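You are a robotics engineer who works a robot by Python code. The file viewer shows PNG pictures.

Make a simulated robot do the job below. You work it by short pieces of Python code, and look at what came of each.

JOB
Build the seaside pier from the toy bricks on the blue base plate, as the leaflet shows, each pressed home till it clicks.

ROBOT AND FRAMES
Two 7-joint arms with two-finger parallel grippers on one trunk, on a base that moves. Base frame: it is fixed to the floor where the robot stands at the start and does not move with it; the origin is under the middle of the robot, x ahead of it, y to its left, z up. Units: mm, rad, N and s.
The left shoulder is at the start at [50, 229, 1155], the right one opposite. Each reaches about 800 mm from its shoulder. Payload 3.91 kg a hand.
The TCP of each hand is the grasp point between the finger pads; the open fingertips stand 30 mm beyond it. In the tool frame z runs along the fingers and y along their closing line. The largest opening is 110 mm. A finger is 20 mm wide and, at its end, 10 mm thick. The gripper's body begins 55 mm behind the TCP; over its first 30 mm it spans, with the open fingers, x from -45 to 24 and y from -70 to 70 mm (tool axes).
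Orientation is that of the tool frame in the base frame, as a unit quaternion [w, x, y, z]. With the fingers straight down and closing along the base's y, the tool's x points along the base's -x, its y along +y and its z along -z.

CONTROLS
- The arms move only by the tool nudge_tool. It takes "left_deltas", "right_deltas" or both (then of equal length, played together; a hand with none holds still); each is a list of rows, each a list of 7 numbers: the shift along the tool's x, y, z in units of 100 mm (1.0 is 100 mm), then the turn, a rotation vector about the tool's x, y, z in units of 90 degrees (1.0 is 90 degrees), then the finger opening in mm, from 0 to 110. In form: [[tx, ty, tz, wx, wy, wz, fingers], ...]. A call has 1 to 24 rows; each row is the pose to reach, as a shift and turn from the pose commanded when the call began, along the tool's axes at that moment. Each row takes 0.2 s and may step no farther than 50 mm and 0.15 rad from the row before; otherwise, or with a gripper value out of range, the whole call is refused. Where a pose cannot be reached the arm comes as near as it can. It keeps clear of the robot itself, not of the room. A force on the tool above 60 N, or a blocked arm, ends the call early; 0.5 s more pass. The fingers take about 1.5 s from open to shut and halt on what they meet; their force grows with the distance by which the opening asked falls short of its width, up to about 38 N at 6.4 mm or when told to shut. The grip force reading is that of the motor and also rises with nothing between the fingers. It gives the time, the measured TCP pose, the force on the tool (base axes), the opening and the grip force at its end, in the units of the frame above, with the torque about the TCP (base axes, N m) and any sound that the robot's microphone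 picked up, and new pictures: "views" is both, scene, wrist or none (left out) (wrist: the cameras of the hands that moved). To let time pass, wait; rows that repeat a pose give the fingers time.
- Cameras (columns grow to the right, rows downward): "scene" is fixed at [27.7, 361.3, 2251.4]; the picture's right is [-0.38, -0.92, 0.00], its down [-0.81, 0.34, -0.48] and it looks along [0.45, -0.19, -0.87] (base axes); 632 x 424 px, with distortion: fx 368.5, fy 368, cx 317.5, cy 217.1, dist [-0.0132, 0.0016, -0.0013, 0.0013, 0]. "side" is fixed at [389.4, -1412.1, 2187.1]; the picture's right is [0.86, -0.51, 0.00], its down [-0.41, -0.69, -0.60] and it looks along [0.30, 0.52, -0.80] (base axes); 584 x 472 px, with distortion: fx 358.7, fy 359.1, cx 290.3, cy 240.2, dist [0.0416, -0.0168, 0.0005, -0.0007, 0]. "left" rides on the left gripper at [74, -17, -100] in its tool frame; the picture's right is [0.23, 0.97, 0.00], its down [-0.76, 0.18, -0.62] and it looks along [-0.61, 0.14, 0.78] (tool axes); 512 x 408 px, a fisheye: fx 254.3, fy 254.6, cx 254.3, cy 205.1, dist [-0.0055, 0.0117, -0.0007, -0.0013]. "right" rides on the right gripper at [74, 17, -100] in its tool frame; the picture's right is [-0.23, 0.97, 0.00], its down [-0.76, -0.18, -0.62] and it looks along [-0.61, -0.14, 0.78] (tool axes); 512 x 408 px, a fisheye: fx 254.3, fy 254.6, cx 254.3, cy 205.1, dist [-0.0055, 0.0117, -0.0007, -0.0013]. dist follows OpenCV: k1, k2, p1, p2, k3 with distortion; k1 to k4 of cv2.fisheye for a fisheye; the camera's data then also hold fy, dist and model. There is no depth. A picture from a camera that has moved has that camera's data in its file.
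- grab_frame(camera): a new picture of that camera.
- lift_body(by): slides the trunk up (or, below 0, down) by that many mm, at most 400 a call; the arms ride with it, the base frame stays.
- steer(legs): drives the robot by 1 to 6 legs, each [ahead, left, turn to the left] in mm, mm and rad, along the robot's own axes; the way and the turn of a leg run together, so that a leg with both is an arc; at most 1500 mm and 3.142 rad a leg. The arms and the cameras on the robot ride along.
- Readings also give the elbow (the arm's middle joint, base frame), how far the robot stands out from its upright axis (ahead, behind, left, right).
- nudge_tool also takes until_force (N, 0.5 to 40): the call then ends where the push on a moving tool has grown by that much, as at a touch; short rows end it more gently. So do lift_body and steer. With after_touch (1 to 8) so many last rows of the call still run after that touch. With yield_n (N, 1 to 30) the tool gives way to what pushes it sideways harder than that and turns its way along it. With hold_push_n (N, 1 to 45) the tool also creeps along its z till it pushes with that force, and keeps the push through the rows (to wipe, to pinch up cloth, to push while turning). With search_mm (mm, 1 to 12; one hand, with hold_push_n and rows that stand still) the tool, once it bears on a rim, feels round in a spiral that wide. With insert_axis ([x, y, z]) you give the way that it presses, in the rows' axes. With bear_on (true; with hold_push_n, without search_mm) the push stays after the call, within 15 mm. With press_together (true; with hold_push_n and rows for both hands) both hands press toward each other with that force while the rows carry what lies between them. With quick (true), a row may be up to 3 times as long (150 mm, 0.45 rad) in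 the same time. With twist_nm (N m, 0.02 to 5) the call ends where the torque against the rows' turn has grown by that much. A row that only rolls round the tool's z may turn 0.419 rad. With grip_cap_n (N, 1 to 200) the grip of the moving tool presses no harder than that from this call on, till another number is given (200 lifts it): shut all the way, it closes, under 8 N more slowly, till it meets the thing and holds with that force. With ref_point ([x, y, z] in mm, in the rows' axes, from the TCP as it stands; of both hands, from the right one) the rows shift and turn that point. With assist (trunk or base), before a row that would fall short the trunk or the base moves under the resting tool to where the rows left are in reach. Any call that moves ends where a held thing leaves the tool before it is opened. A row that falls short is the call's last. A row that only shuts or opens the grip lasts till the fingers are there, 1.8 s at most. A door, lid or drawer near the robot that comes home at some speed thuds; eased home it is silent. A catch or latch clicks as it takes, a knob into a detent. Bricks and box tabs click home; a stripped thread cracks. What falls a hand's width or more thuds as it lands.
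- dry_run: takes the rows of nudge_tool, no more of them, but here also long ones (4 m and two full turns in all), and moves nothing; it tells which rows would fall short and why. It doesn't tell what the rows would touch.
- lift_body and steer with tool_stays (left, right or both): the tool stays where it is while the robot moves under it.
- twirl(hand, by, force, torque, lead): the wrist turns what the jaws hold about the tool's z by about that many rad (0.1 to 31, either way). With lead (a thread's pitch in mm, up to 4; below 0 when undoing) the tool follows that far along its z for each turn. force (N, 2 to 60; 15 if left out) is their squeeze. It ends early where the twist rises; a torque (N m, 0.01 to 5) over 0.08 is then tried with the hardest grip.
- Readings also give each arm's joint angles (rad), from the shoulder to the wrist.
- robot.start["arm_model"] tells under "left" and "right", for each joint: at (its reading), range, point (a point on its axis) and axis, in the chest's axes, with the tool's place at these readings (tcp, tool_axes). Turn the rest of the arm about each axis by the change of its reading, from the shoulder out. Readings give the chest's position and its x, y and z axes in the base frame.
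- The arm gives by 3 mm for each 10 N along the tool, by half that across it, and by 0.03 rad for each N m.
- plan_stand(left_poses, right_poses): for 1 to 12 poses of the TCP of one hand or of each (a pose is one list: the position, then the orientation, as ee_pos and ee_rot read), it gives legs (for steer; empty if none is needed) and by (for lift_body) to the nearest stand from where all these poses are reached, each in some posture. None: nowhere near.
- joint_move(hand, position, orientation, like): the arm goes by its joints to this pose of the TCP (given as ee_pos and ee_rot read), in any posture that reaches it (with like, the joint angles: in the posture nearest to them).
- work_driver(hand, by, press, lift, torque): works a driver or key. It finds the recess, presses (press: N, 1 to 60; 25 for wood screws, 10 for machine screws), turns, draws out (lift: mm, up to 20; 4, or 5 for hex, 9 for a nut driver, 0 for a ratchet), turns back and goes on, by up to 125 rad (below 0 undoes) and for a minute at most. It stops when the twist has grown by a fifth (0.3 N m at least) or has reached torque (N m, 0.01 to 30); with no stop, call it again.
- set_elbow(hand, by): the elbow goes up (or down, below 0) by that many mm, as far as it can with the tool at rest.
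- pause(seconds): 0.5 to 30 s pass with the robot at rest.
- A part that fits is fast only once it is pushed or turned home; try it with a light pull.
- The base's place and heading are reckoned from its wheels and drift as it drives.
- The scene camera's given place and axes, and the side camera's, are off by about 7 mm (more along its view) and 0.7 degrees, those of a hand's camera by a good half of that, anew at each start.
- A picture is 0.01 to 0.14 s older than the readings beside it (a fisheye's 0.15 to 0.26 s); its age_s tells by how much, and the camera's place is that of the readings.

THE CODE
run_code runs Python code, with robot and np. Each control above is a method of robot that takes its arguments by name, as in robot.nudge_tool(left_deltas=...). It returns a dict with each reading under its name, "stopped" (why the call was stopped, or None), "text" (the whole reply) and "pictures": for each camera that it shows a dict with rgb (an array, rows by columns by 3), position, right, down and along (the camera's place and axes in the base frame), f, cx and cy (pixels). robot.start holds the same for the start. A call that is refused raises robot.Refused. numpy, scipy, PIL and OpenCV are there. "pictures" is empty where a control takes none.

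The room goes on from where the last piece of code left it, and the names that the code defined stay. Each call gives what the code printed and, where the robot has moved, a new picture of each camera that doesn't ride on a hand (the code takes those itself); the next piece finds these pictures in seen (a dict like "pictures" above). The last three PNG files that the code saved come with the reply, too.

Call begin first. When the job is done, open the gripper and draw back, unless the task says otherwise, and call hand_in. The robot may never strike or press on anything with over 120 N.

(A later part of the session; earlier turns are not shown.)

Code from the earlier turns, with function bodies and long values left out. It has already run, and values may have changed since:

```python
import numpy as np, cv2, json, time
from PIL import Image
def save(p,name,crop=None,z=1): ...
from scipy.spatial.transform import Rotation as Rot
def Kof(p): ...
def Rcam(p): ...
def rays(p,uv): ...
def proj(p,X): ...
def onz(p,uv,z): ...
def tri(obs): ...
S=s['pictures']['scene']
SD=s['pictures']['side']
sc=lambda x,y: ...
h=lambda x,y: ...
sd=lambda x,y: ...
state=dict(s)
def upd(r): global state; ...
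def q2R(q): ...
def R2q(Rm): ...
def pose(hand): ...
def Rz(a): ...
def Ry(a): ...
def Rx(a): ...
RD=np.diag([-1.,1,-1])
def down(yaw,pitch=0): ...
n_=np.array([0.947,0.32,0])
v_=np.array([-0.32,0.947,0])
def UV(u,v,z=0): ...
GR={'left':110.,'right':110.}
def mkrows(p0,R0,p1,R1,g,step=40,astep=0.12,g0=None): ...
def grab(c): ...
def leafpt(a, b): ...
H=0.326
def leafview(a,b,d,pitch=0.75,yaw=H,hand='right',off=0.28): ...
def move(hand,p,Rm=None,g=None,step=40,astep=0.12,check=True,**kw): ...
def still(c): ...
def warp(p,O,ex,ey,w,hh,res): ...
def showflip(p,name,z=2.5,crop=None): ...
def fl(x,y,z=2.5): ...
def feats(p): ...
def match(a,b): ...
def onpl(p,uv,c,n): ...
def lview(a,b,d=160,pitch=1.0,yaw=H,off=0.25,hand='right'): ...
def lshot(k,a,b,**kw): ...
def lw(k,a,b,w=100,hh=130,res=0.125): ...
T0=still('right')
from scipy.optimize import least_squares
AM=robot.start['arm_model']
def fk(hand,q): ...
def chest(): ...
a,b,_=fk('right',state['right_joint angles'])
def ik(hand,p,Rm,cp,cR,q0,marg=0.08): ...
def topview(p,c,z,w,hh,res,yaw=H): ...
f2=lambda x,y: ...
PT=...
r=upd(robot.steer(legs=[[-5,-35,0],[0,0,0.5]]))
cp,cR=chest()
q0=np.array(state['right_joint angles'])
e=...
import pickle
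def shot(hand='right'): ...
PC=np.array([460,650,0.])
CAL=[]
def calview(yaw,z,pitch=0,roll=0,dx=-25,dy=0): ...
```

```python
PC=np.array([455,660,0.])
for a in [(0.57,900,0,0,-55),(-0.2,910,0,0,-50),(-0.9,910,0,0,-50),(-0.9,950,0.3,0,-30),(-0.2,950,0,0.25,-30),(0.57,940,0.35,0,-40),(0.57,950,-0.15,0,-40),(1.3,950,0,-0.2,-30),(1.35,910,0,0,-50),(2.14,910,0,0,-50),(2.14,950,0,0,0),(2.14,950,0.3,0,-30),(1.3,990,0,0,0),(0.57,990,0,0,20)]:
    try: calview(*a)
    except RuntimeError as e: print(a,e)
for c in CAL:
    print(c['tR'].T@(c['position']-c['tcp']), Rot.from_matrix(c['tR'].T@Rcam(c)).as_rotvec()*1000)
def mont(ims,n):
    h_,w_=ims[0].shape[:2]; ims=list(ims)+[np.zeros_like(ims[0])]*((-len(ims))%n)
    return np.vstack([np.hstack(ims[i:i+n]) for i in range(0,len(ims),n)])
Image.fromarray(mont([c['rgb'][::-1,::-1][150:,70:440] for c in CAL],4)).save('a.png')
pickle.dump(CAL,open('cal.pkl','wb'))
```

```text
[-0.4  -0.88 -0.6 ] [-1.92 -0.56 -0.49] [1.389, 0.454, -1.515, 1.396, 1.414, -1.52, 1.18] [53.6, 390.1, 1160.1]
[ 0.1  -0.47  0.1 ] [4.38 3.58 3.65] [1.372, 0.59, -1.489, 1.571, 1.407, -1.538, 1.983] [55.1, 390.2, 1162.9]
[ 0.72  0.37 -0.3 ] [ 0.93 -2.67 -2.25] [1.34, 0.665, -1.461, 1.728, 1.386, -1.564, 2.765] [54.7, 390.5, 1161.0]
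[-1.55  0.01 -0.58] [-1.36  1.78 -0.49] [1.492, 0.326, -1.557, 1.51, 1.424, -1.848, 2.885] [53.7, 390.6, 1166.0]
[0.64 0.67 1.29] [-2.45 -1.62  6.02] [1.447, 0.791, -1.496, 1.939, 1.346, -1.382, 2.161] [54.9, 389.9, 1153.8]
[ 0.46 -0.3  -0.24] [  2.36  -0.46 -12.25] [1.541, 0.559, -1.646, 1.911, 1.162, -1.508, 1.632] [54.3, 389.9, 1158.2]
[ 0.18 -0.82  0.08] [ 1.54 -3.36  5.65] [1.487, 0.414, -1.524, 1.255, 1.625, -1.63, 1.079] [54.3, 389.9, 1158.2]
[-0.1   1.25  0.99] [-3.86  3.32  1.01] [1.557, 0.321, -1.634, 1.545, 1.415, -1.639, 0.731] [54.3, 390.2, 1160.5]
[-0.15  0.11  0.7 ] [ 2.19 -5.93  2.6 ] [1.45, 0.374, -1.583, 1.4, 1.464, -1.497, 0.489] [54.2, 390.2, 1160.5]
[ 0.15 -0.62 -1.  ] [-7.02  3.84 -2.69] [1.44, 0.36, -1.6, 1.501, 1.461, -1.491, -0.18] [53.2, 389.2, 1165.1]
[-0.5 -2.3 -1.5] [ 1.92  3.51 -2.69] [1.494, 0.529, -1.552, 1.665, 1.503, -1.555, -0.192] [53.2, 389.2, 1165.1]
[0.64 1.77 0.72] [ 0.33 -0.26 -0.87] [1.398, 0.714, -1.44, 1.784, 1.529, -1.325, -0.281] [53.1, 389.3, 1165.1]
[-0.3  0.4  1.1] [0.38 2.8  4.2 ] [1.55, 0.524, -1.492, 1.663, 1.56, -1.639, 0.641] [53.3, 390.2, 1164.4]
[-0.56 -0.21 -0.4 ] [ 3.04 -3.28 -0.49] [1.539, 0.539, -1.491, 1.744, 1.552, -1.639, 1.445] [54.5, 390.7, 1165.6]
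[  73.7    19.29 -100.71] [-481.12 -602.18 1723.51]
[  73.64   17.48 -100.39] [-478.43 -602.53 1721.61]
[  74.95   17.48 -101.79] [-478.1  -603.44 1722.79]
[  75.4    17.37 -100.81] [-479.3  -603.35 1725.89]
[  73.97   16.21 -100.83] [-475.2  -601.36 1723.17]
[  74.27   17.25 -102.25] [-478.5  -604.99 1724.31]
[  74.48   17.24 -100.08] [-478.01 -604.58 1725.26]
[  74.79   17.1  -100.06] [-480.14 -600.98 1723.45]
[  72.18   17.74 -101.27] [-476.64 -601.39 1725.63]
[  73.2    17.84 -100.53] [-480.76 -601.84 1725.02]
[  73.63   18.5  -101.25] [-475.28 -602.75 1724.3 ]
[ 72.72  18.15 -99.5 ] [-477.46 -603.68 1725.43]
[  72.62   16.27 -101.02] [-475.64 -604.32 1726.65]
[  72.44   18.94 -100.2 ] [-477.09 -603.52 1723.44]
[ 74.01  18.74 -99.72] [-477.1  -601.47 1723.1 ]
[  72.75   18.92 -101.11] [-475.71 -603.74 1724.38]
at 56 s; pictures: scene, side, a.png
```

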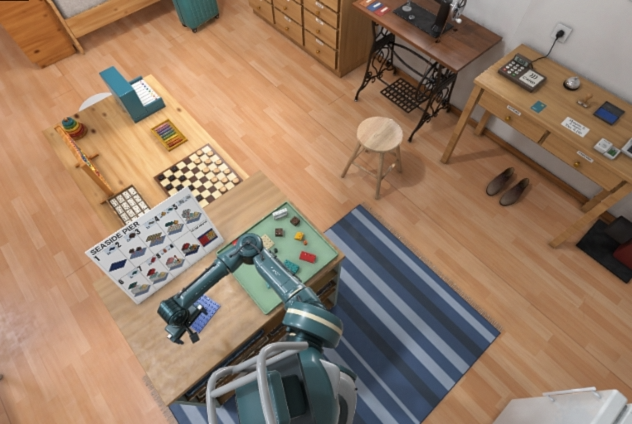

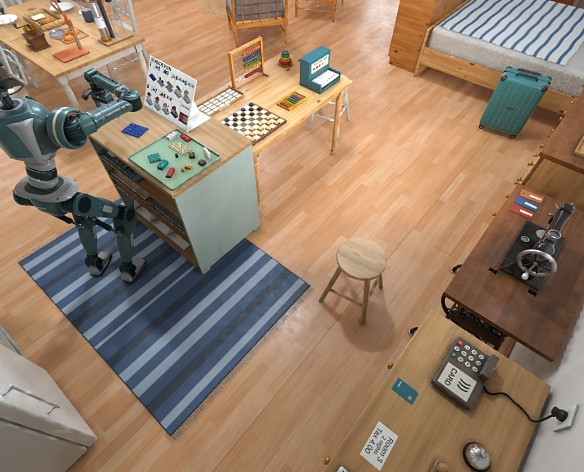

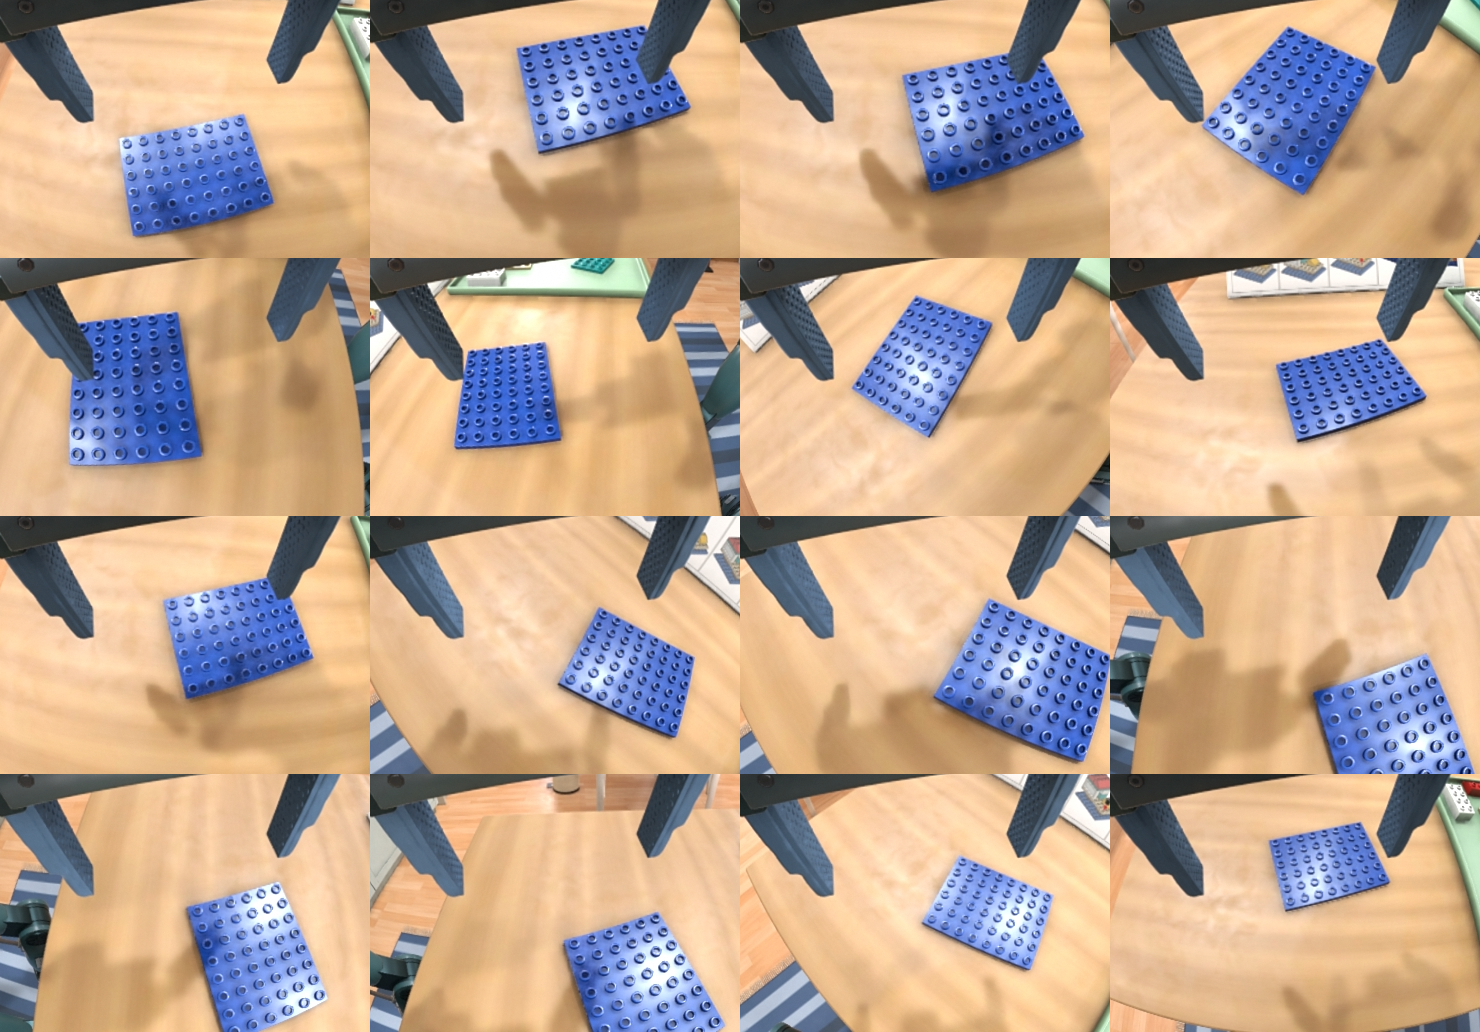

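```python
from scipy.ndimage import map_coordinates, gaussian_filter
from scipy.spatial import ConvexHull
def T4(Rm,p):
    T=np.eye(4);T[:3,:3]=Rm;T[:3,3]=p;return T
def v2T(v): return T4(Rot.from_rotvec(v[3:6]).as_matrix(),v[:3])
def T2v(T): return np.r_[T[:3,3],Rot.from_matrix(T[:3,:3]).as_rotvec()]
inv=np.linalg.inv
def ap(T,X): return np.asarray(X)@T[:3,:3].T+T[:3,3]
FX,FY,CX,CY=254.3,254.6,254.3,205.1; KD=np.array([-0.0055,0.0117,-0.0007,-0.0013])
def pc(c):
    r=np.hypot(c[:,0],c[:,1]); t=np.arctan2(r,c[:,2]); k=KD
    s_=t*(1+k[0]*t**2+k[1]*t**4+k[2]*t**6+k[3]*t**8)/np.maximum(r,1e-9)
    return np.stack([FX*c[:,0]*s_+CX,FY*c[:,1]*s_+CY],1)
class Poly:
    def __init__(s,V,name=''):
        s.V=np.array(V,float); s.name=name; hl=ConvexHull(s.V); eq=[]
        for e in hl.equations:
            if not any(np.allclose(e,f,atol=1e-6) for f in eq): eq.append(e)
        s.eq=np.array(eq); on=np.abs(s.V@s.eq[:,:3].T+s.eq[:,3])<1e-5; s.E=[]
        for i in range(len(s.V)):
            for j in range(i):
                f=np.where(on[i]&on[j])[0]
                if len(f)>=2: s.E.append((i,j,f[0],f[1]))
    def hits(s,o,X,grow=0.0,eps=0.6):
        d=X-o; Ln=np.linalg.norm(d,axis=1); d=d/Ln[:,None]
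        num=-(s.eq[:,:3]@o+s.eq[:,3]-grow); den=d@s.eq[:,:3].T
        t=num[None]/np.where(abs(den)<1e-12,1e-12,den)
        t0=np.where(den<0,t,-1e9).max(1); t1=np.where(den>0,t,1e9).min(1)
        return (t0<t1-1e-3)&(t0<Ln-eps)&(t1>0)
def box(x0,x1,y0,y1,z0,z1,name=''): return Poly([[x,y,z] for x in(x0,x1) for y in(y0,y1) for z in(z0,z1)],name)
def fingers(w): return [box(-11,11,w/2,w/2+11,-60,31),box(-11,11,-w/2-11,-w/2,-60,31),box(-11,11,w/2,w/2+21,-60,8),box(-11,11,-w/2-21,-w/2,-60,8)]
def edge_samples(P,o,sp=2.5,end=1.5,sil=False):
    # P poly, o camera in the poly's frame
    fr=P.eq[:,:3]@o+P.eq[:,3]; X=[];D=[];ID=[]
    for k,(i,j,f,g) in enumerate(P.E):
        if fr[f]<=0 and fr[g]<=0: continue
        if sil and fr[f]>0 and fr[g]>0: continue
        a,b=P.V[i],P.V[j]; Ln=np.linalg.norm(b-a)
        if Ln<2*end+0.5: continue
        ts=np.linspace(end,Ln-end,max(2,int(Ln/sp)))
        X.append(a+np.outer(ts,(b-a)/Ln)); D.append(np.tile((b-a)/Ln,(len(ts),1))); ID+= [k]*len(ts)
    return np.vstack(X),np.vstack(D),np.array(ID)
def bodymask(uv): # true where free of gripper body (right camera)
    lim=np.interp(uv[:,0],[0,80,150,260,350,430,460,512],[262,262,262,249,237,218,205,205])
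    return (uv[:,1]<lim)&(uv[:,1]>4)&(uv[:,0]>4)&(uv[:,0]<507)&(np.hypot(uv[:,0]-CX,uv[:,1]-CY)<275)
def prep(p):
    if 'f32' not in p: p['f32']=p['rgb'].astype(np.float32)
    return p['f32']
def search(p,uv,nrm,r=3.0,minG=6):
    im=prep(p); ts=np.arange(-r-1,r+1.01,0.25); tg=np.c_[-nrm[:,1],nrm[:,0]]
    prof=0
    for o in(-0.8,0,0.8):
        P=uv[:,None]+ts[None,:,None]*nrm[:,None]+o*tg[:,None]
        prof=prof+cv2.remap(im,P[...,0].astype(np.float32),P[...,1].astype(np.float32),cv2.INTER_CUBIC)/3
    g=np.linalg.norm(prof[:,4:]-prof[:,:-4],axis=2); tt=ts[2:-2]
    g=gaussian_filter(g,(0,1.0))
    gw=g*np.exp(-0.5*(tt/(r*1.0))**2)
    ismax=np.zeros_like(g,bool); ismax[:,1:-1]=(g[:,1:-1]>=g[:,2:])&(g[:,1:-1]>=g[:,:-2])
    k=np.argmax(np.where(ismax,gw,-1),1); ok=ismax[np.arange(len(k)),k]; k=np.clip(k,1,len(tt)-2); I=np.arange(len(k))
    a,b,c=g[I,k-1],g[I,k],g[I,k+1]
    off=tt[k]+0.25*0.5*(a-c)/np.minimum(a-2*b+c,-1e-6)
    return off,ok&(b>minG),b
def camT(p): return T4(Rcam(p),p['position'])
def toolT(p): return T4(p['tR'],p['tcp'])
Xs=[inv(toolT(c))@camT(c) for c in CAL]
X0=T4(Rot.from_matrix([x[:3,:3] for x in Xs]).mean().as_matrix(),np.mean([x[:3,3] for x in Xs],0))
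print(X0)
XC=X0.copy()
def measure(p,Tco,P,occ=(),r=3,sil=False,sp=2.5,minG=6):
    # Tco: object->camera ; occ: list of (poly, T poly->camera, grow)
    o=inv(Tco)[:3,3]; X,D,ID=edge_samples(P,o,sp=sp,sil=sil)
    Xc=ap(Tco,X); vis=np.ones(len(X),bool)
    for Q,Tq,gr in list(occ)+[(f,inv(XC),1.5) for f in fingers(p['grip'])]:
        iq=inv(Tq); vis&=~Q.hits(iq[:3,3],ap(iq,Xc),gr)
    uv=pc(Xc); t=pc(ap(Tco,X+D*0.1))-uv; t/=np.linalg.norm(t,axis=1)[:,None]; nrm=np.c_[-t[:,1],t[:,0]]
    vis&=bodymask(uv)
    X,uv,nrm,ID=X[vis],uv[vis],nrm[vis],ID[vis]
    if len(X)==0: return X,uv,nrm,ID
    off,ok,g=search(p,uv,nrm,r,minG)
    return X[ok],(uv+off[:,None]*nrm)[ok],nrm[ok],ID[ok]
# first guess from clicked corners
c0=CAL[0]; cs=onz(c0,[f2(474,396),f2(785,336),f2(858,557),f2(509,639)],826); print(cs,np.linalg.norm(cs-np.roll(cs,1,0),axis=1))
c1=CAL[1]
for a,b in [((474,396),(543,171)),((785,336),(861,114)),((858,557),(975,317)),((509,639),(597,429))]:
    print(tri([(c0,f2(*a)),(c1,f2(*b))]))
save(CAL[2],'a.png',(100,50,300,200),6)
```

```text
[[  -0.23   -0.76   -0.61   73.67]
 [   0.97   -0.18   -0.14   17.78]
 [   0.     -0.62    0.78 -100.72]
 [   0.      0.      0.      1.  ]]
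[[464.61 729.32 826.  ]
 [531.38 620.76 826.  ]
 [450.66 571.6  826.  ]
 [383.59 678.89 826.  ]] [ 95.43 127.45  94.51 126.52]
(array([433.3 , 665.89, 966.06]), [9.1, 9.1])
(array([471.22, 630.88, 943.52]), [1.1, 1.1])
(array([428.25, 619.09, 968.42]), [6.8, 6.8])
(array([ 405.29,  642.35, 1014.28]), [4.5, 4.5])
at 56 s; pictures: a.png
```

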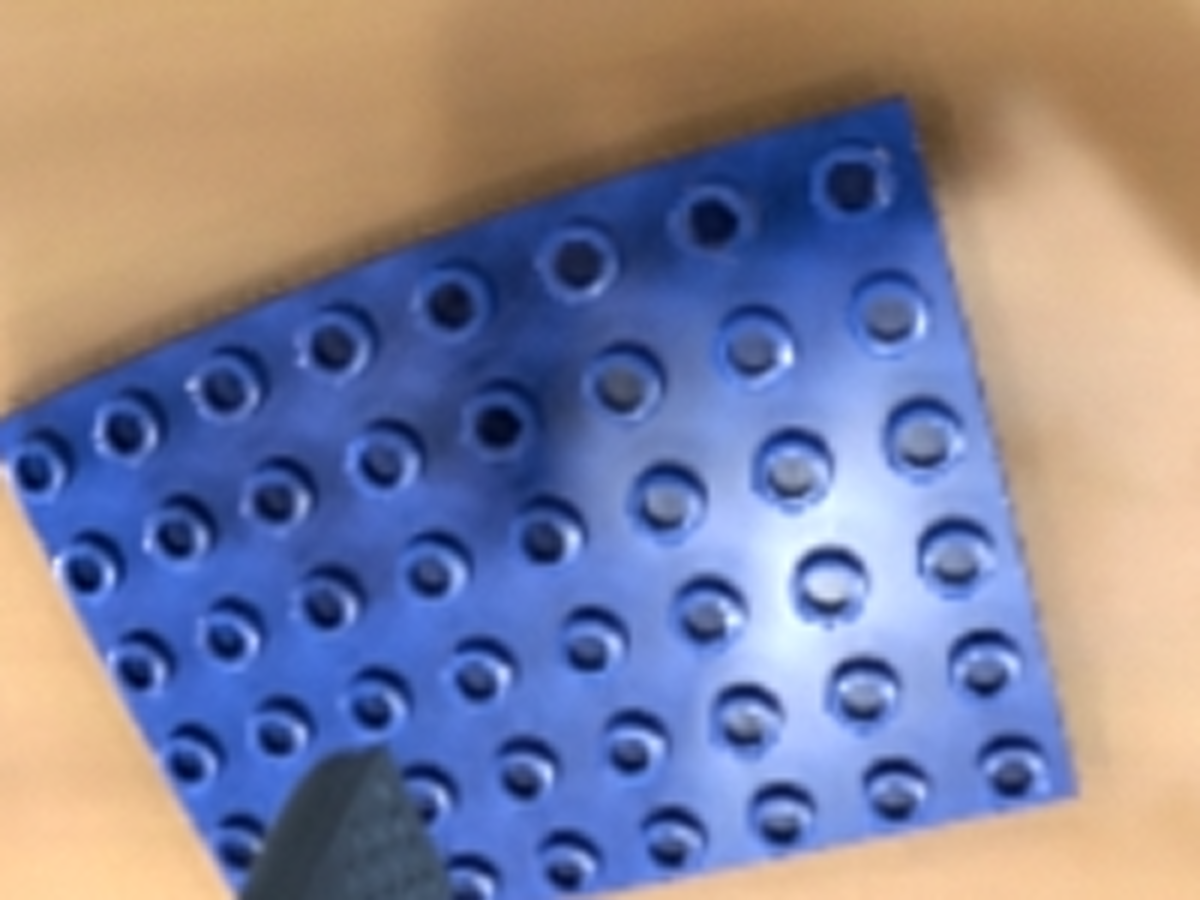

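```python
def bluefit(p,z=826):
    c=np.array([490,650.]); res=0.5; W=400
    xs,ys=np.meshgrid(np.arange(-W/2,W/2,res),np.arange(-W/2,W/2,res))
    X=np.c_[xs.ravel()+c[0],ys.ravel()+c[1],np.full(xs.size,z)]
    uv=proj(p,X).reshape(xs.shape+(2,)).astype(np.float32)
    im=cv2.remap(p['rgb'],uv[...,0],uv[...,1],cv2.INTER_LINEAR).astype(int)
    m=((im[...,2]-im[...,1]>25)&(im[...,2]-im[...,0]>35)&(im[...,2]>110)).astype(np.uint8)
    m=cv2.morphologyEx(m,cv2.MORPH_OPEN,np.ones((3,3)))
    m=cv2.morphologyEx(m,cv2.MORPH_CLOSE,np.ones((15,15)))
    cn=max(cv2.findContours(m,cv2.RETR_EXTERNAL,cv2.CHAIN_APPROX_NONE)[0],key=cv2.contourArea)
    (x,y),(w,hh),a=cv2.minAreaRect(cn)
    return np.array([x*res-W/2+c[0],y*res-W/2+c[1],w*res,hh*res,np.radians(a)])
for c in CAL: print(bluefit(c))
print('scene start',bluefit(S),'now',bluefit(seen['scene']))
print('side start',bluefit(SD),'now',bluefit(seen['side']))
print(state['text'])
Image.fromarray(np.hstack([cv2.resize(x['rgb'][240:400,100:300],None,fx=3,fy=3,interpolation=cv2.INTER_CUBIC) for x in (S,seen['scene'])])).save('a.png')
```

```text
[457.41 650.34  96.04 127.97   0.56]
[526.93 641.95  96.13 128.57   0.58]
[525.79 640.84  96.3  128.51   0.58]
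[526.15 642.28  96.49 128.54   0.58]
[527.69 641.96  96.24 128.41   0.59]
[528.33 643.13  98.04 129.94   0.59]
[526.56 641.85  95.96 127.83   0.58]
[524.52 641.5   95.84 127.1    0.58]
[527.95 642.47  96.05 128.36   0.59]
[525.69 641.73  95.98 127.31   0.58]
[526.14 640.68  96.58 128.61   0.58]
[521.08 646.75  95.76 109.61   0.59]
[527.2  639.37  95.95 127.92   0.58]
[525.62 640.08  95.96 127.86   0.59]
[524.73 640.42  95.83 127.03   0.59]
[526.92 642.47  96.37 128.03   0.58]
scene start [473.54 647.7   92.65 123.42   0.58] now [541.6  641.97  91.33 124.02   0.61]
side start [479.56 645.72 102.21  54.1    1.31] now [510.62 661.76  91.17 130.38   0.61]
time_s: 55.6
left_ee_pos: [-18.5, 865.5, 1139.5]
left_ee_rot: [0.002, -0.393, 0.919, 0.0]
left_contact_force: [0.5, -0.4, -0.2]
left_mean force: [-0.3, 0.18, 0.32]
left_torque: [0.0, 0.07, -0.01]
left_grip_width: 109.9
left_grasp_force: 0.0
left_joint angles: [0.342, 1.976, 0.024, 2.131, 2.101, -1.676, 0.524]
left_elbow: [-297.7, 766.8, 1289.1]
right_ee_pos: [437.6, 649.0, 989.6]
right_ee_rot: [0.002, -0.281, 0.96, 0.001]
right_contact_force: [-0.4, -0.6, -0.2]
right_mean force: [-0.08, 0.06, 0.28]
right_torque: [-0.03, -0.01, 0.02]
right_grip_width: 110.0
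right_grasp_force: 0.1
right_joint angles: [1.539, 0.539, -1.491, 1.744, 1.552, -1.639, 1.445]
right_elbow: [550.1, 370.3, 1158.3]
trunk travel left (down, up): [-385.0, 118.0]
robot x, y, heading: [54.6, 392.3, 0.808]
stands out: [500.0, 295.0, 586.0, 431.0]
chest position: [54.5, 390.7, 1165.6]
chest axes: [[0.6903, 0.7235, 0.0], [-0.7235, 0.6903, 0.0], [0.0, 0.0, 1.0]]
at 56 s; pictures: a.png
```

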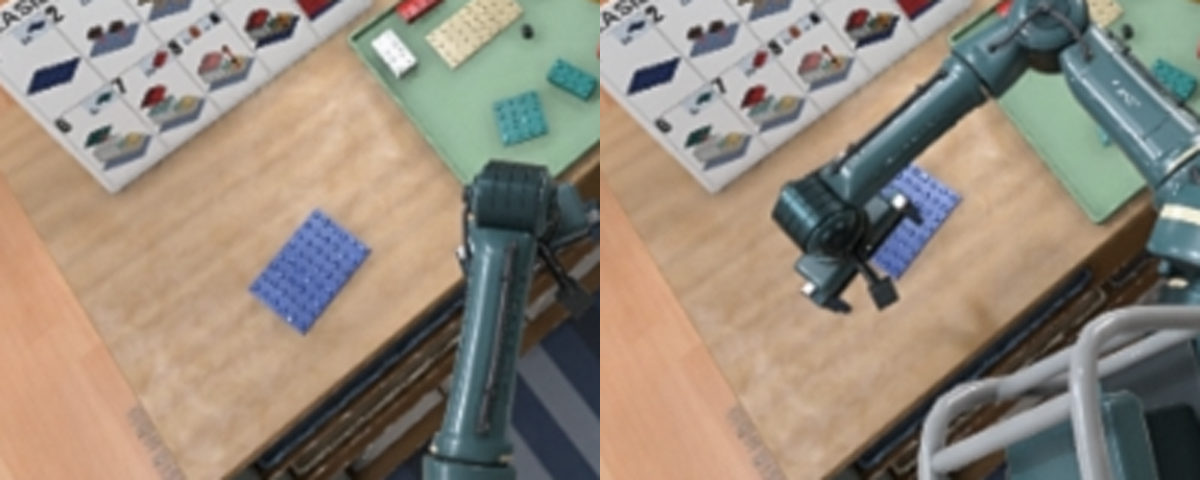

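```python
# model frame: x=i (long), y=j, z up, origin at plate centre on its top face
def planar(x,y,z,yaw): return T4(Rz(yaw),[x,y,z])
V=CAL[1:]
def calib(src='cam',iters=5,sig=(0.8,0.002),verbose=True):
    global XC
    XC=X0.copy()
    base=[camT(c)@inv(X0) if src=='cam' else toolT(c) for c in V]
    x=np.r_[526.3,641.6,826,0.585-np.pi/2,0,0, np.zeros(6), 64,48,6.0, np.zeros(6*len(V))]
    def unpack(x):
        Tp=planar(*x[:4])@v2T(np.r_[0,0,0,x[4],x[5],0]); Xc=v2T(x[6:12])@X0
        return Tp,Xc,x[12:15],[b@v2T(x[15+6*i:21+6*i]) for i,b in enumerate(base)]
    for it in range(iters):
        Tp,Xc,(a,b,t),Ts=unpack(x); XC=Xc
        P=box(-a,a,-b,b,-t,0); M=[]
        for c,Tt in zip(V,Ts):
            X,uv,nr,ID=measure(c,inv(Tt@Xc)@Tp,P,r=[6,4,2.5,2,2,2][it],sil=True,sp=4,minG=15)
            M.append((X/np.array([a,b,t]),uv,nr))
        def f(x):
            Tp,Xc,d,Ts=unpack(x); out=[]
            for (X,uv,nr),Tt in zip(M,Ts): out.append(((pc(ap(inv(Tt@Xc)@Tp,X*d))-uv)*nr).sum(1)/0.4)
            out=np.concatenate(out); out=out/np.sqrt(np.sqrt(1+out**2))
            e=x[15:].reshape(-1,6)
            return np.r_[out,(e[:,:3]/sig[0]).ravel(),(e[:,3:]/sig[1]).ravel(),x[4:6]/0.003,x[6:9]/4,x[9:12]/0.01,(x[12]-x[13]-16)/0.1]
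        r=least_squares(f,x,x_scale='jac'); x=r.x
    J=r.jac; sd_=np.sqrt(np.diag(inv(J.T@J)))
    n=sum(len(m[0]) for m in M)
    print(src,'plate',x[:3],x[3:6]*1000,'mount',x[6:9],x[9:12]*1000,'dims',x[12:15],'rms px',0.4*np.sqrt(np.mean(r.fun[:n]**2)))
    print(' sd',sd_[:15]*np.array([1,1,1,1e3,1e3,1e3,1,1,1,1e3,1e3,1e3,1,1,1]))
    e=x[15:].reshape(-1,6); print(' per view sd',e[:,:3].std(0),e[:,3:].std(0)*1000)
    return x,unpack(x)
xa,ua=calib('tcp'); xb,ub=calib('cam')
```

```text
tcp plate [527.91 641.37 824.25] [-985.3    -2.62   -1.97] mount [-1.17 -1.3   2.92] [ 3.3   0.84 -0.74] dims [63.81 47.8   0.32] rms px 0.22297138016291518
 sd [0.44 0.44 1.3  5.03 1.75 1.46 0.35 0.35 1.57 1.38 1.48 5.01 0.3  0.24 0.4 ]
 per view sd [0.79 0.51 0.45] [0.95 1.32 1.07]
cam plate [526.92 642.01 823.43] [-981.19   -2.87   -2.86] mount [-1.14 -0.45  4.47] [ 4.52  1.82 -4.73] dims [63.67 47.7   0.53] rms px 0.22235796371035899
 sd [0.44 0.44 1.3  5.04 1.75 1.46 0.35 0.35 1.57 1.37 1.48 5.02 0.3  0.24 0.4 ]
 per view sd [0.94 0.45 0.78] [0.93 1.59 0.78]
at 56 s; pictures: none, as the robot has not moved
```

```python
XC=ua[1].copy(); TP=ua[0].copy()
def rel(hand,d,w=(0,0,0),g=None,n=1,hold=0,**kw):
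    # shift d (mm, tool axes), turn w (rad, tool axes), from the commanded pose
    if g is not None: GR[hand]=float(g)
    d=np.array(d,float);w=np.array(w,float)
    rows=[[float(x) for x in np.r_[d*(i/n)/100,w*(i/n)/(np.pi/2),GR[hand]]] for i in range(1,n+1)]
    rows+= [rows[-1]]*hold
    return upd(robot.nudge_tool(**{hand+'_deltas':rows},views='none',**kw))
def brief(r,hand='right'):
    keys=[k for k in r if k not in('text','pictures') and not k.startswith('left' if hand=='right' else 'right') and k not in('chest position','chest axes','stands out','robot x, y, heading','trunk travel left (down, up)',hand+'_elbow',hand+'_joint angles',hand+'_ee_rot',"right joints allow a turn about the tool's z of")]
    print({k.replace(hand+'_',''):r[k] for k in keys if r[k] is not None})
move('right',[430,620,900],down(0.585))
FING=[shot()]
for g in (64,32,16,0):
    r=rel('right',[0,0,0],g=g); FING.append(shot()); brief(r)
move('right',[430,620,868],down(0.585))
r=rel('right',[0,0,30],n=20,until_force=3); brief(r)
r=upd(robot.pause(seconds=0.6)); brief(r)
TD=shot()
rel('right',[0,0,-20],n=2)
Image.fromarray(mont([cv2.resize(c['rgb'][::-1,::-1][150:330,130:400],None,fx=2,fy=2,interpolation=cv2.INTER_CUBIC) for c in FING+[TD]],2)).save('a.png')
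```

```text
{'time_s': 58.0, 'ee_pos': [430.6, 619.7, 899.3], 'contact_force': [0.0, 0.3, -0.1], 'mean force': [0.18, -0.15, 0.17], 'torque': [0.01, -0.03, 0.0], 'grip_width': 64.6, 'grasp_force': 0.1}
{'time_s': 59.3, 'ee_pos': [430.6, 619.7, 899.3], 'contact_force': [-0.7, 0.7, 0.2], 'mean force': [0.04, 0.01, -0.18], 'torque': [-0.03, -0.03, 0.0], 'grip_width': 32.6, 'grasp_force': 0.1}
{'time_s': 60.6, 'ee_pos': [430.6, 619.7, 899.3], 'contact_force': [0.0, 0.0, -0.4], 'mean force': [-0.19, 0.23, 0.07], 'torque': [-0.01, 0.02, 0.04], 'grip_width': 15.5, 'grasp_force': 0.1}
{'time_s': 61.8, 'ee_pos': [430.6, 619.7, 899.3], 'contact_force': [-1.0, 0.4, -0.5], 'mean force': [-0.18, -0.03, 0.02], 'torque': [0.02, 0.01, 0.01], 'grip_width': 0.1, 'grasp_force': 25.9}
{'stopped': "stopped in row 14 (right hand): the force on the tool changed by as much as was asked; the commanded pose now lies on the row's line, as far along as the tool got", 'time_s': 66.2, 'ee_pos': [429.5, 619.6, 850.5], 'contact_force': [0.4, -0.3, -0.4], 'torque': [0.03, -0.01, 0.0], 'grip_width': 0.1, 'grasp_force': 26.0, 'stopped in row 14 (right hand)': "the force on the tool changed by as much as was asked; the commanded pose now lies on the row's line, as far along as the tool got"}
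{'time_s': 66.8, 'ee_pos': [429.5, 619.7, 850.5], 'contact_force': [-0.7, 0.3, -0.1], 'mean force': [0.01, -0.1, 0.56], 'torque': [-0.01, 0.0, 0.01], 'grip_width': 0.1, 'grasp_force': 26.2}
at 68 s; pictures: scene, side, a.png
```

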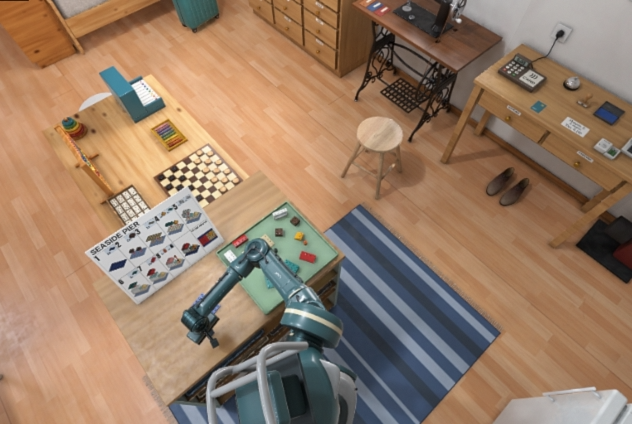

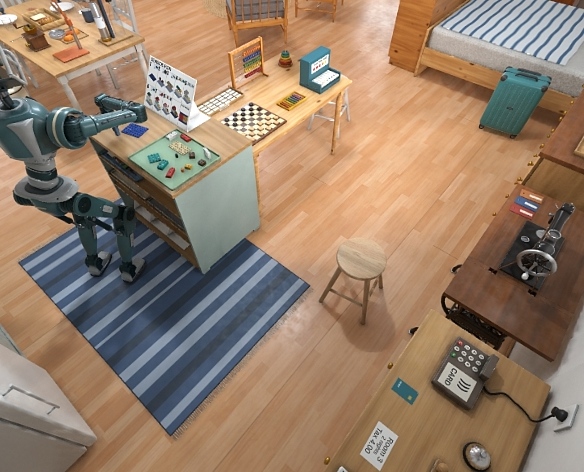

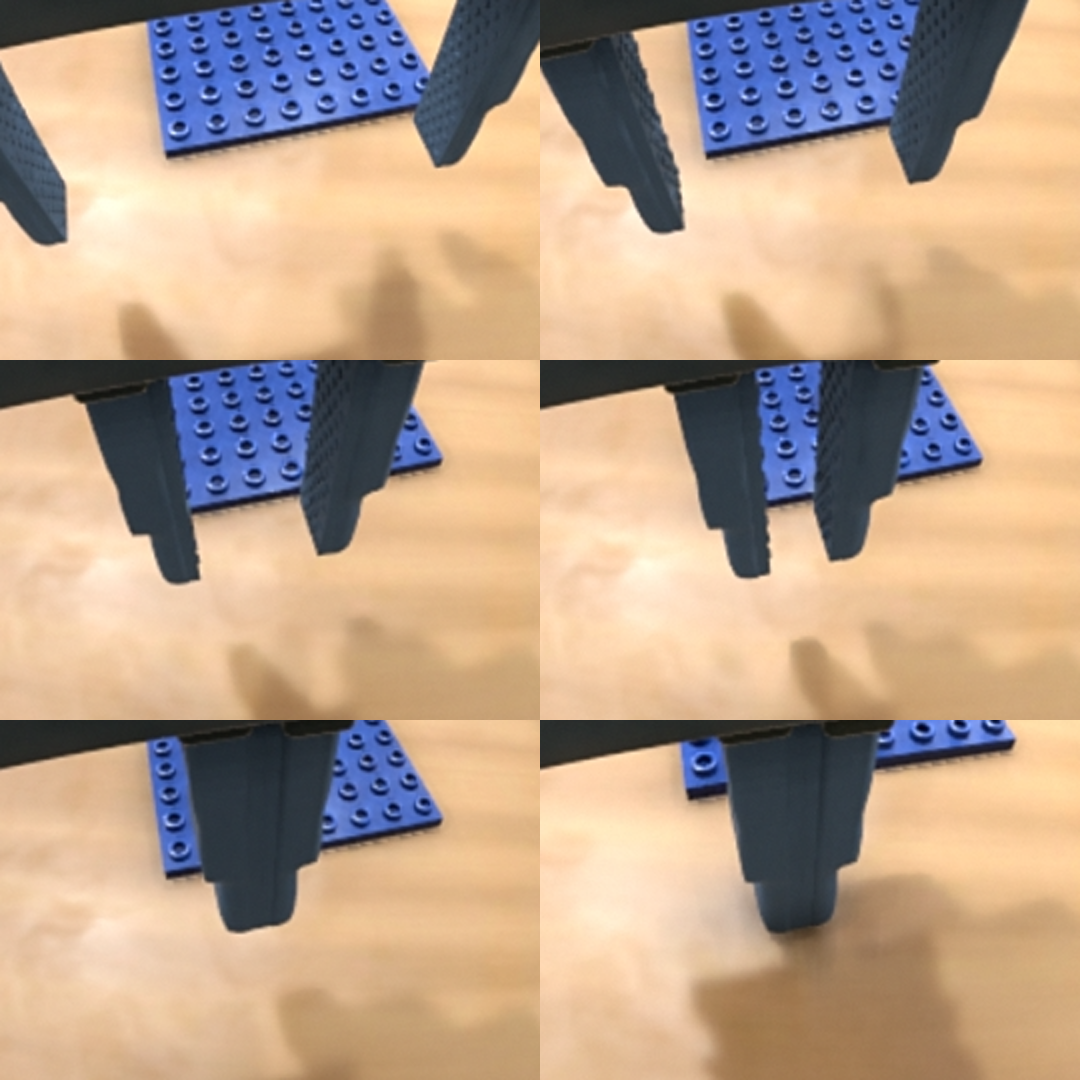

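```python
def zoomdraw(p,items,crop,z=5,pts=None):
    # items: list of (points in camera frame polyline Nx3, colour); crop in raw px; output flipped
    x0,y0,x1,y1=crop
    im=cv2.resize(np.ascontiguousarray(p['rgb'][y0:y1,x0:x1]),None,fx=z,fy=z,interpolation=cv2.INTER_CUBIC)
    for Xc,col in items:
        uv=(pc(np.asarray(Xc,float))-[x0,y0]+.5)*z-.5
        for u in uv: cv2.circle(im,(int(round(u[0]*16)),int(round(u[1]*16))),16,col,-1,cv2.LINE_AA,4)
    if pts is not None:
        for u in (pts-[x0,y0]+.5)*z-.5: cv2.circle(im,(int(round(u[0]*16)),int(round(u[1]*16))),16,(255,0,255),-1,cv2.LINE_AA,4)
    return np.ascontiguousarray(im[::-1,::-1])
def line(a,b,n=12): return np.linspace(a,b,n)
ims=[]
for c in FING[:4]:
    w=c['grip']/2; it=[]
    for sg in(-1,1):
        pts=np.vstack([line([-10,sg*w,30],[10,sg*w,30]),line([10,sg*w,30],[10,sg*w,0]),line([-10,sg*w,30],[-10,sg*w,0]),line([10,sg*w,30],[10,sg*(w+10),30],6)])
        it.append((ap(inv(XC),pts),(255,0,0)))
    ims.append(zoomdraw(c,it,(130,125,380,215),5)); print(c['grip'])
Image.fromarray(np.vstack(ims[:2])).save('a.png');Image.fromarray(np.vstack(ims[2:])).save('b.png')
```

```text
110.0
64.6
32.6
15.5
at 68 s; pictures: a.png, b.png
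```

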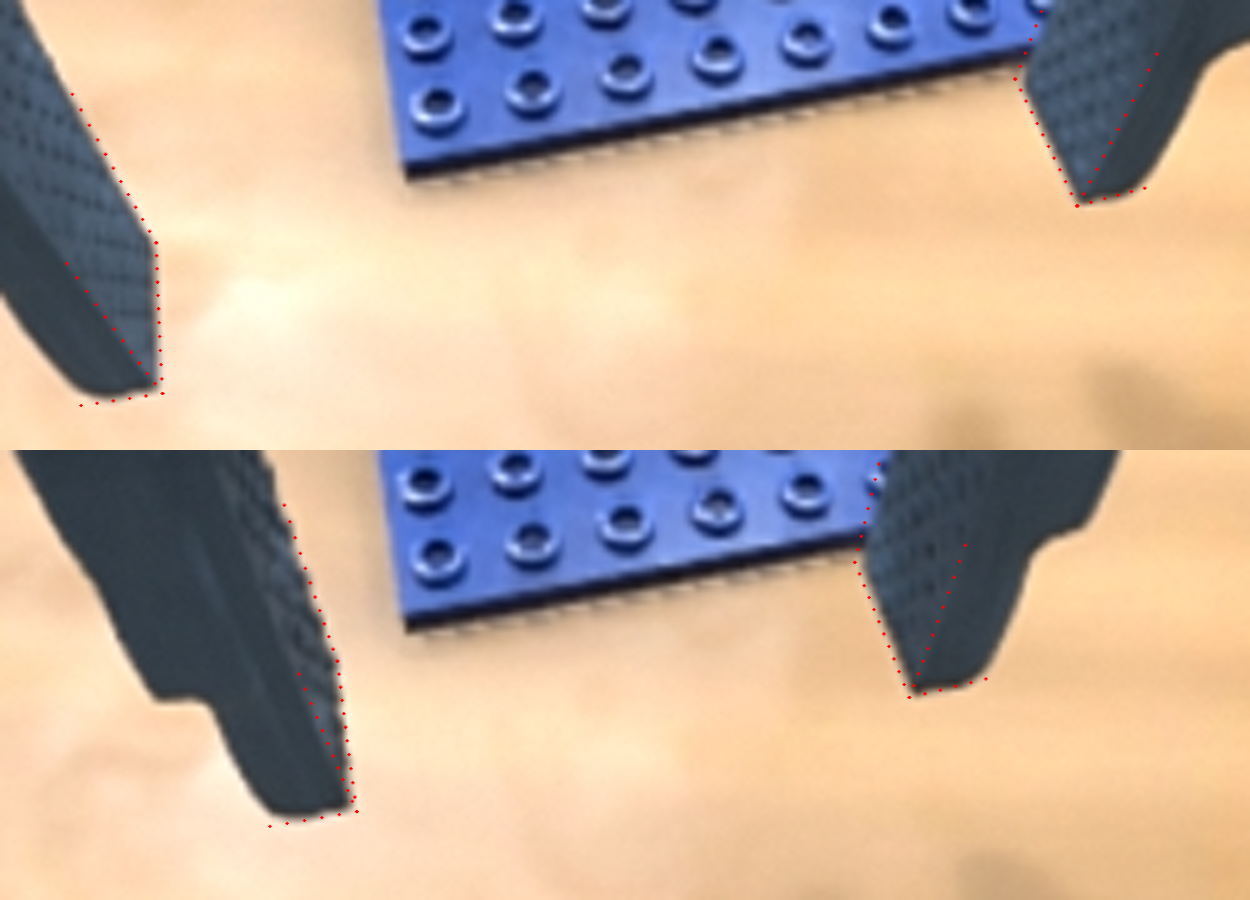

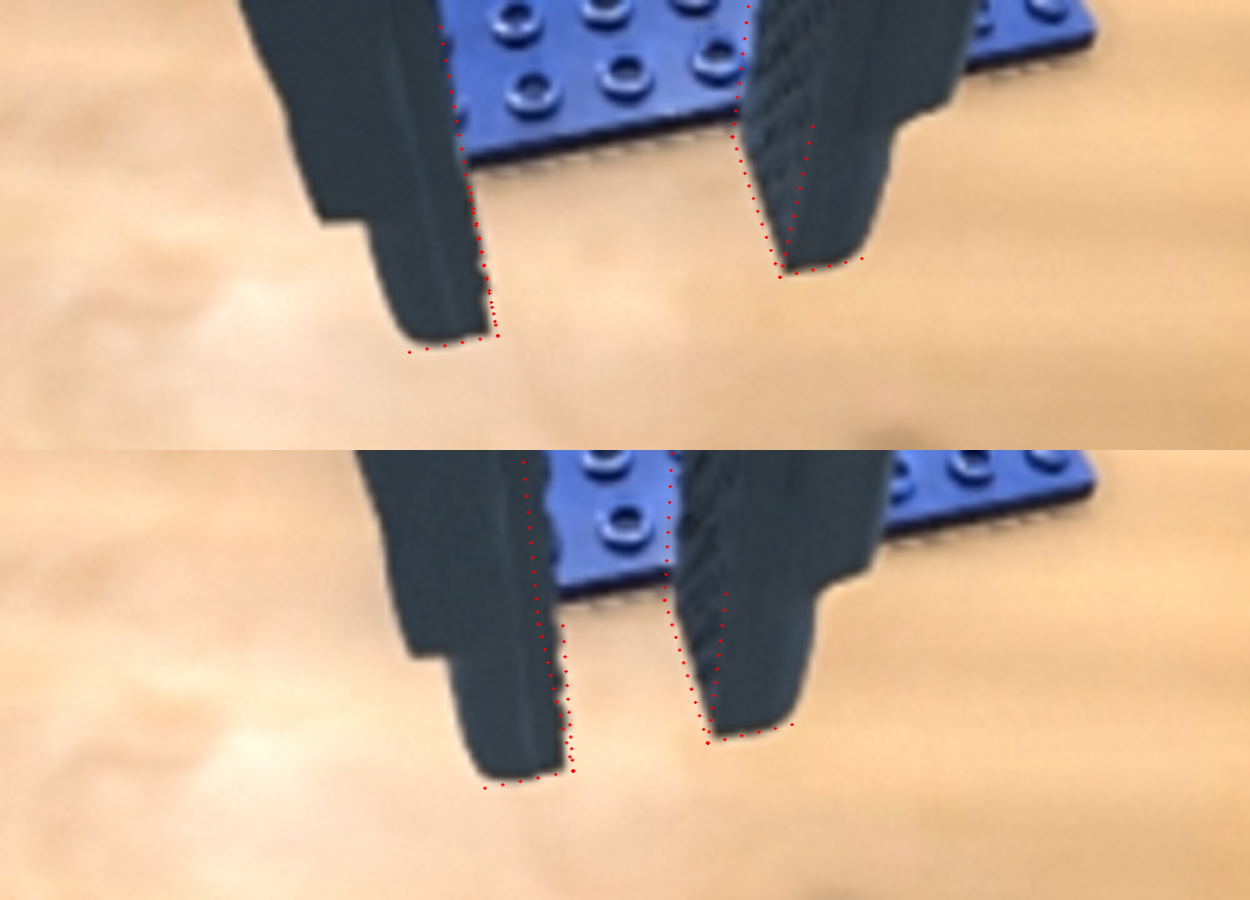

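```python
def studs(cells,z,r=4.7,n=14):
    a=np.linspace(0,2*np.pi,n,endpoint=False)
    return np.vstack([np.c_[x+r*np.cos(a),y+r*np.sin(a),np.full(n,z)] for x,y in cells])
def toolAvg(p):
    A=toolT(p);B=camT(p)@inv(X0); d=T2v(inv(A)@B); return A@v2T(d*0.35)
def camW(p): return toolAvg(p)@XC
DESK=820.2
pcen=TP[:3,3]; yawP=-0.9853
move('right',[430,620,900],down(0.585),g=110)
move('right',[pcen[0],pcen[1],900],down(yawP+np.pi))
move('right',[pcen[0],pcen[1],866],down(yawP+np.pi))
c=shot()
BASE=box(-63.9,63.9,-47.9,47.9,-4,0,'base')
def drawobj(p,objs,crop=(100,40,420,260),z=4,Tc=None,pts=None,extra=()):
    Tc=camW(p) if Tc is None else Tc; it=[]
    for P,T,col in objs:
        Tco=inv(Tc)@T; X,_,_=edge_samples(P,inv(Tco)[:3,3],sp=3,end=0); it.append((ap(Tco,X),col))
    for X,col in extra: it.append((ap(inv(Tc),X),col))
    return zoomdraw(p,it,crop,z,pts)
Image.fromarray(drawobj(c,[(BASE,TP,(255,0,0))])).save('a.png'); print(c['tcp'],c['q'])
```

```text
[527.9 641.5 866.8] [1.377, 0.606, -1.632, 1.491, 1.424, -1.388, -0.44]
at 74 s; pictures: scene, side, a.png
```

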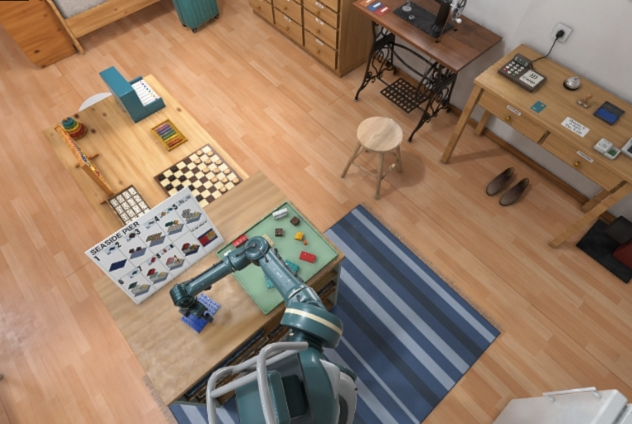

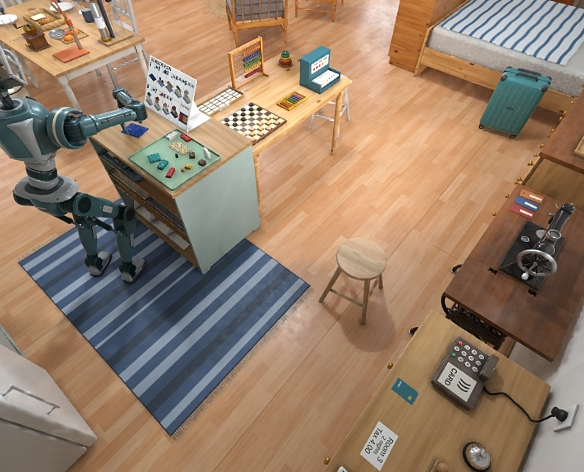

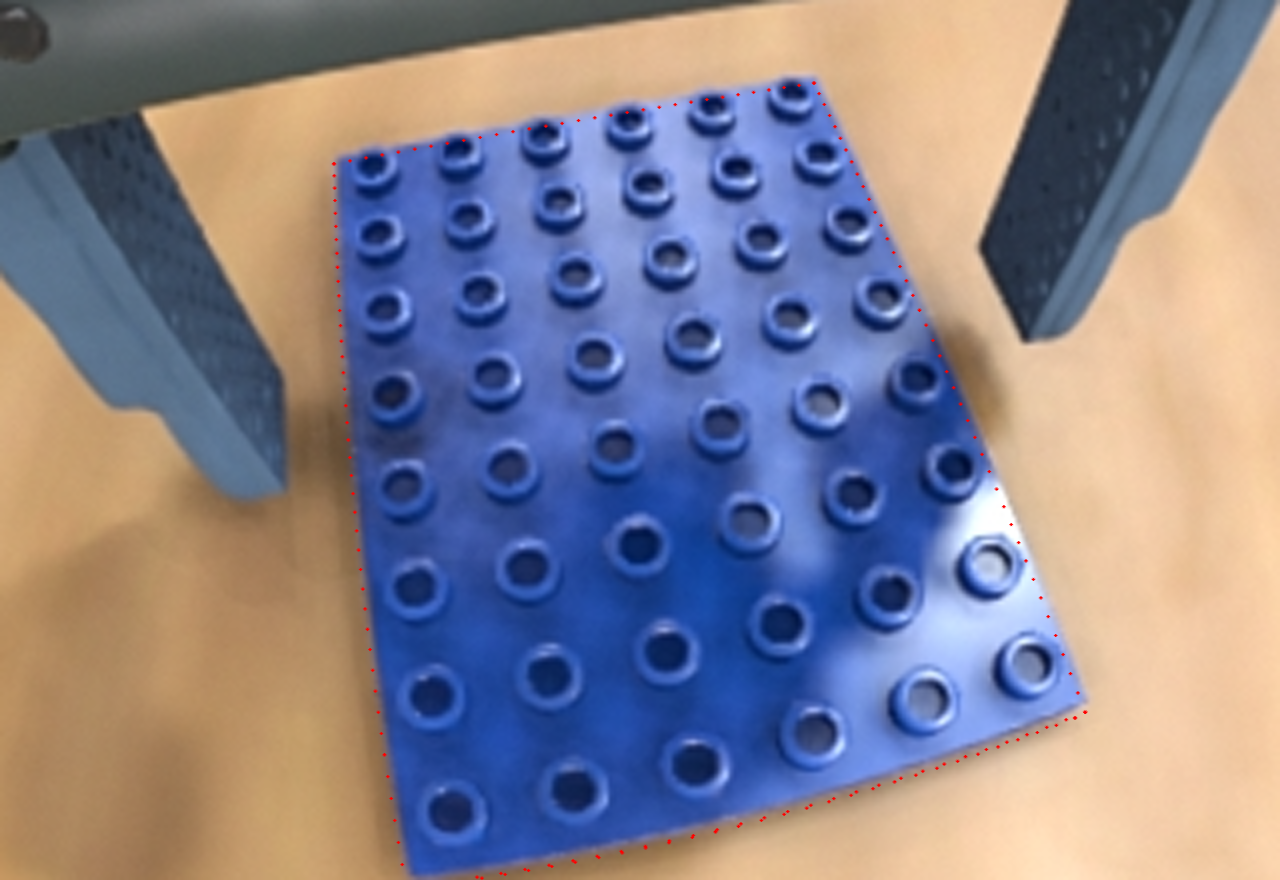

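```python
r=rel('right',[0,0,20],n=14,until_force=3); brief(r)
r=rel('right',[0,0,-0.5]); brief(r)
r=rel('right',[0,0,0],g=80,hold=1,grip_cap_n=12); brief(r)
p0,R0=pose('right'); d=R0.T@np.array([492.6-p0[0],645.9-p0[1],0]); d[2]=0
r=rel('right',d,n=12,until_force=8); brief(r)
r=rel('right',[0,0,0],g=110,hold=1,grip_cap_n=200); brief(r)
rel('right',[0,0,-50],n=3)
c=shot(); print(bluefit(c,824.2))
Image.fromarray(drawobj(c,[])).save('a.png')
```

```text
{'stopped': "stopped in row 14 (right hand): the force on the tool changed by as much as was asked; the commanded pose now lies on the row's line, as far along as the tool got", 'time_s': 77.0, 'ee_pos': [527.5, 641.6, 849.2], 'contact_force': [0.2, 0.9, 0.2], 'torque': [-0.01, 0.01, -0.02], 'grip_width': 109.9, 'grasp_force': 0.0, 'stopped in row 14 (right hand)': "the force on the tool changed by as much as was asked; the commanded pose now lies on the row's line, as far along as the tool got"}
{'time_s': 77.2, 'ee_pos': [527.5, 641.5, 849.2], 'contact_force': [0.7, 0.7, -0.1], 'torque': [0.01, 0.01, -0.01], 'grip_width': 109.9, 'grasp_force': 0.0}
{'time_s': 78.8, 'ee_pos': [527.6, 641.3, 849.7], 'contact_force': [1.0, 0.5, 0.4], 'mean force': [-0.01, 0.05, -0.09], 'torque': [-0.01, -0.01, -0.02], 'grip_width': 95.2, 'grasp_force': 9.3}
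{'time_s': 81.6, 'ee_pos': [493.2, 644.9, 850.7], 'contact_force': [0.4, -0.3, 0.8], 'torque': [0.01, 0.04, 0.01], 'grip_width': 95.2, 'grasp_force': 9.2}
{'time_s': 82.6, 'ee_pos': [493.2, 644.9, 850.7], 'contact_force': [0.1, 0.0, 0.1], 'mean force': [-0.1, -0.29, -0.06], 'torque': [0.0, 0.01, -0.02], 'grip_width': 110.1, 'grasp_force': 0.0}
[491.14 646.24  97.14 129.68   0.59]
at 84 s; pictures: scene, side, a.png
```

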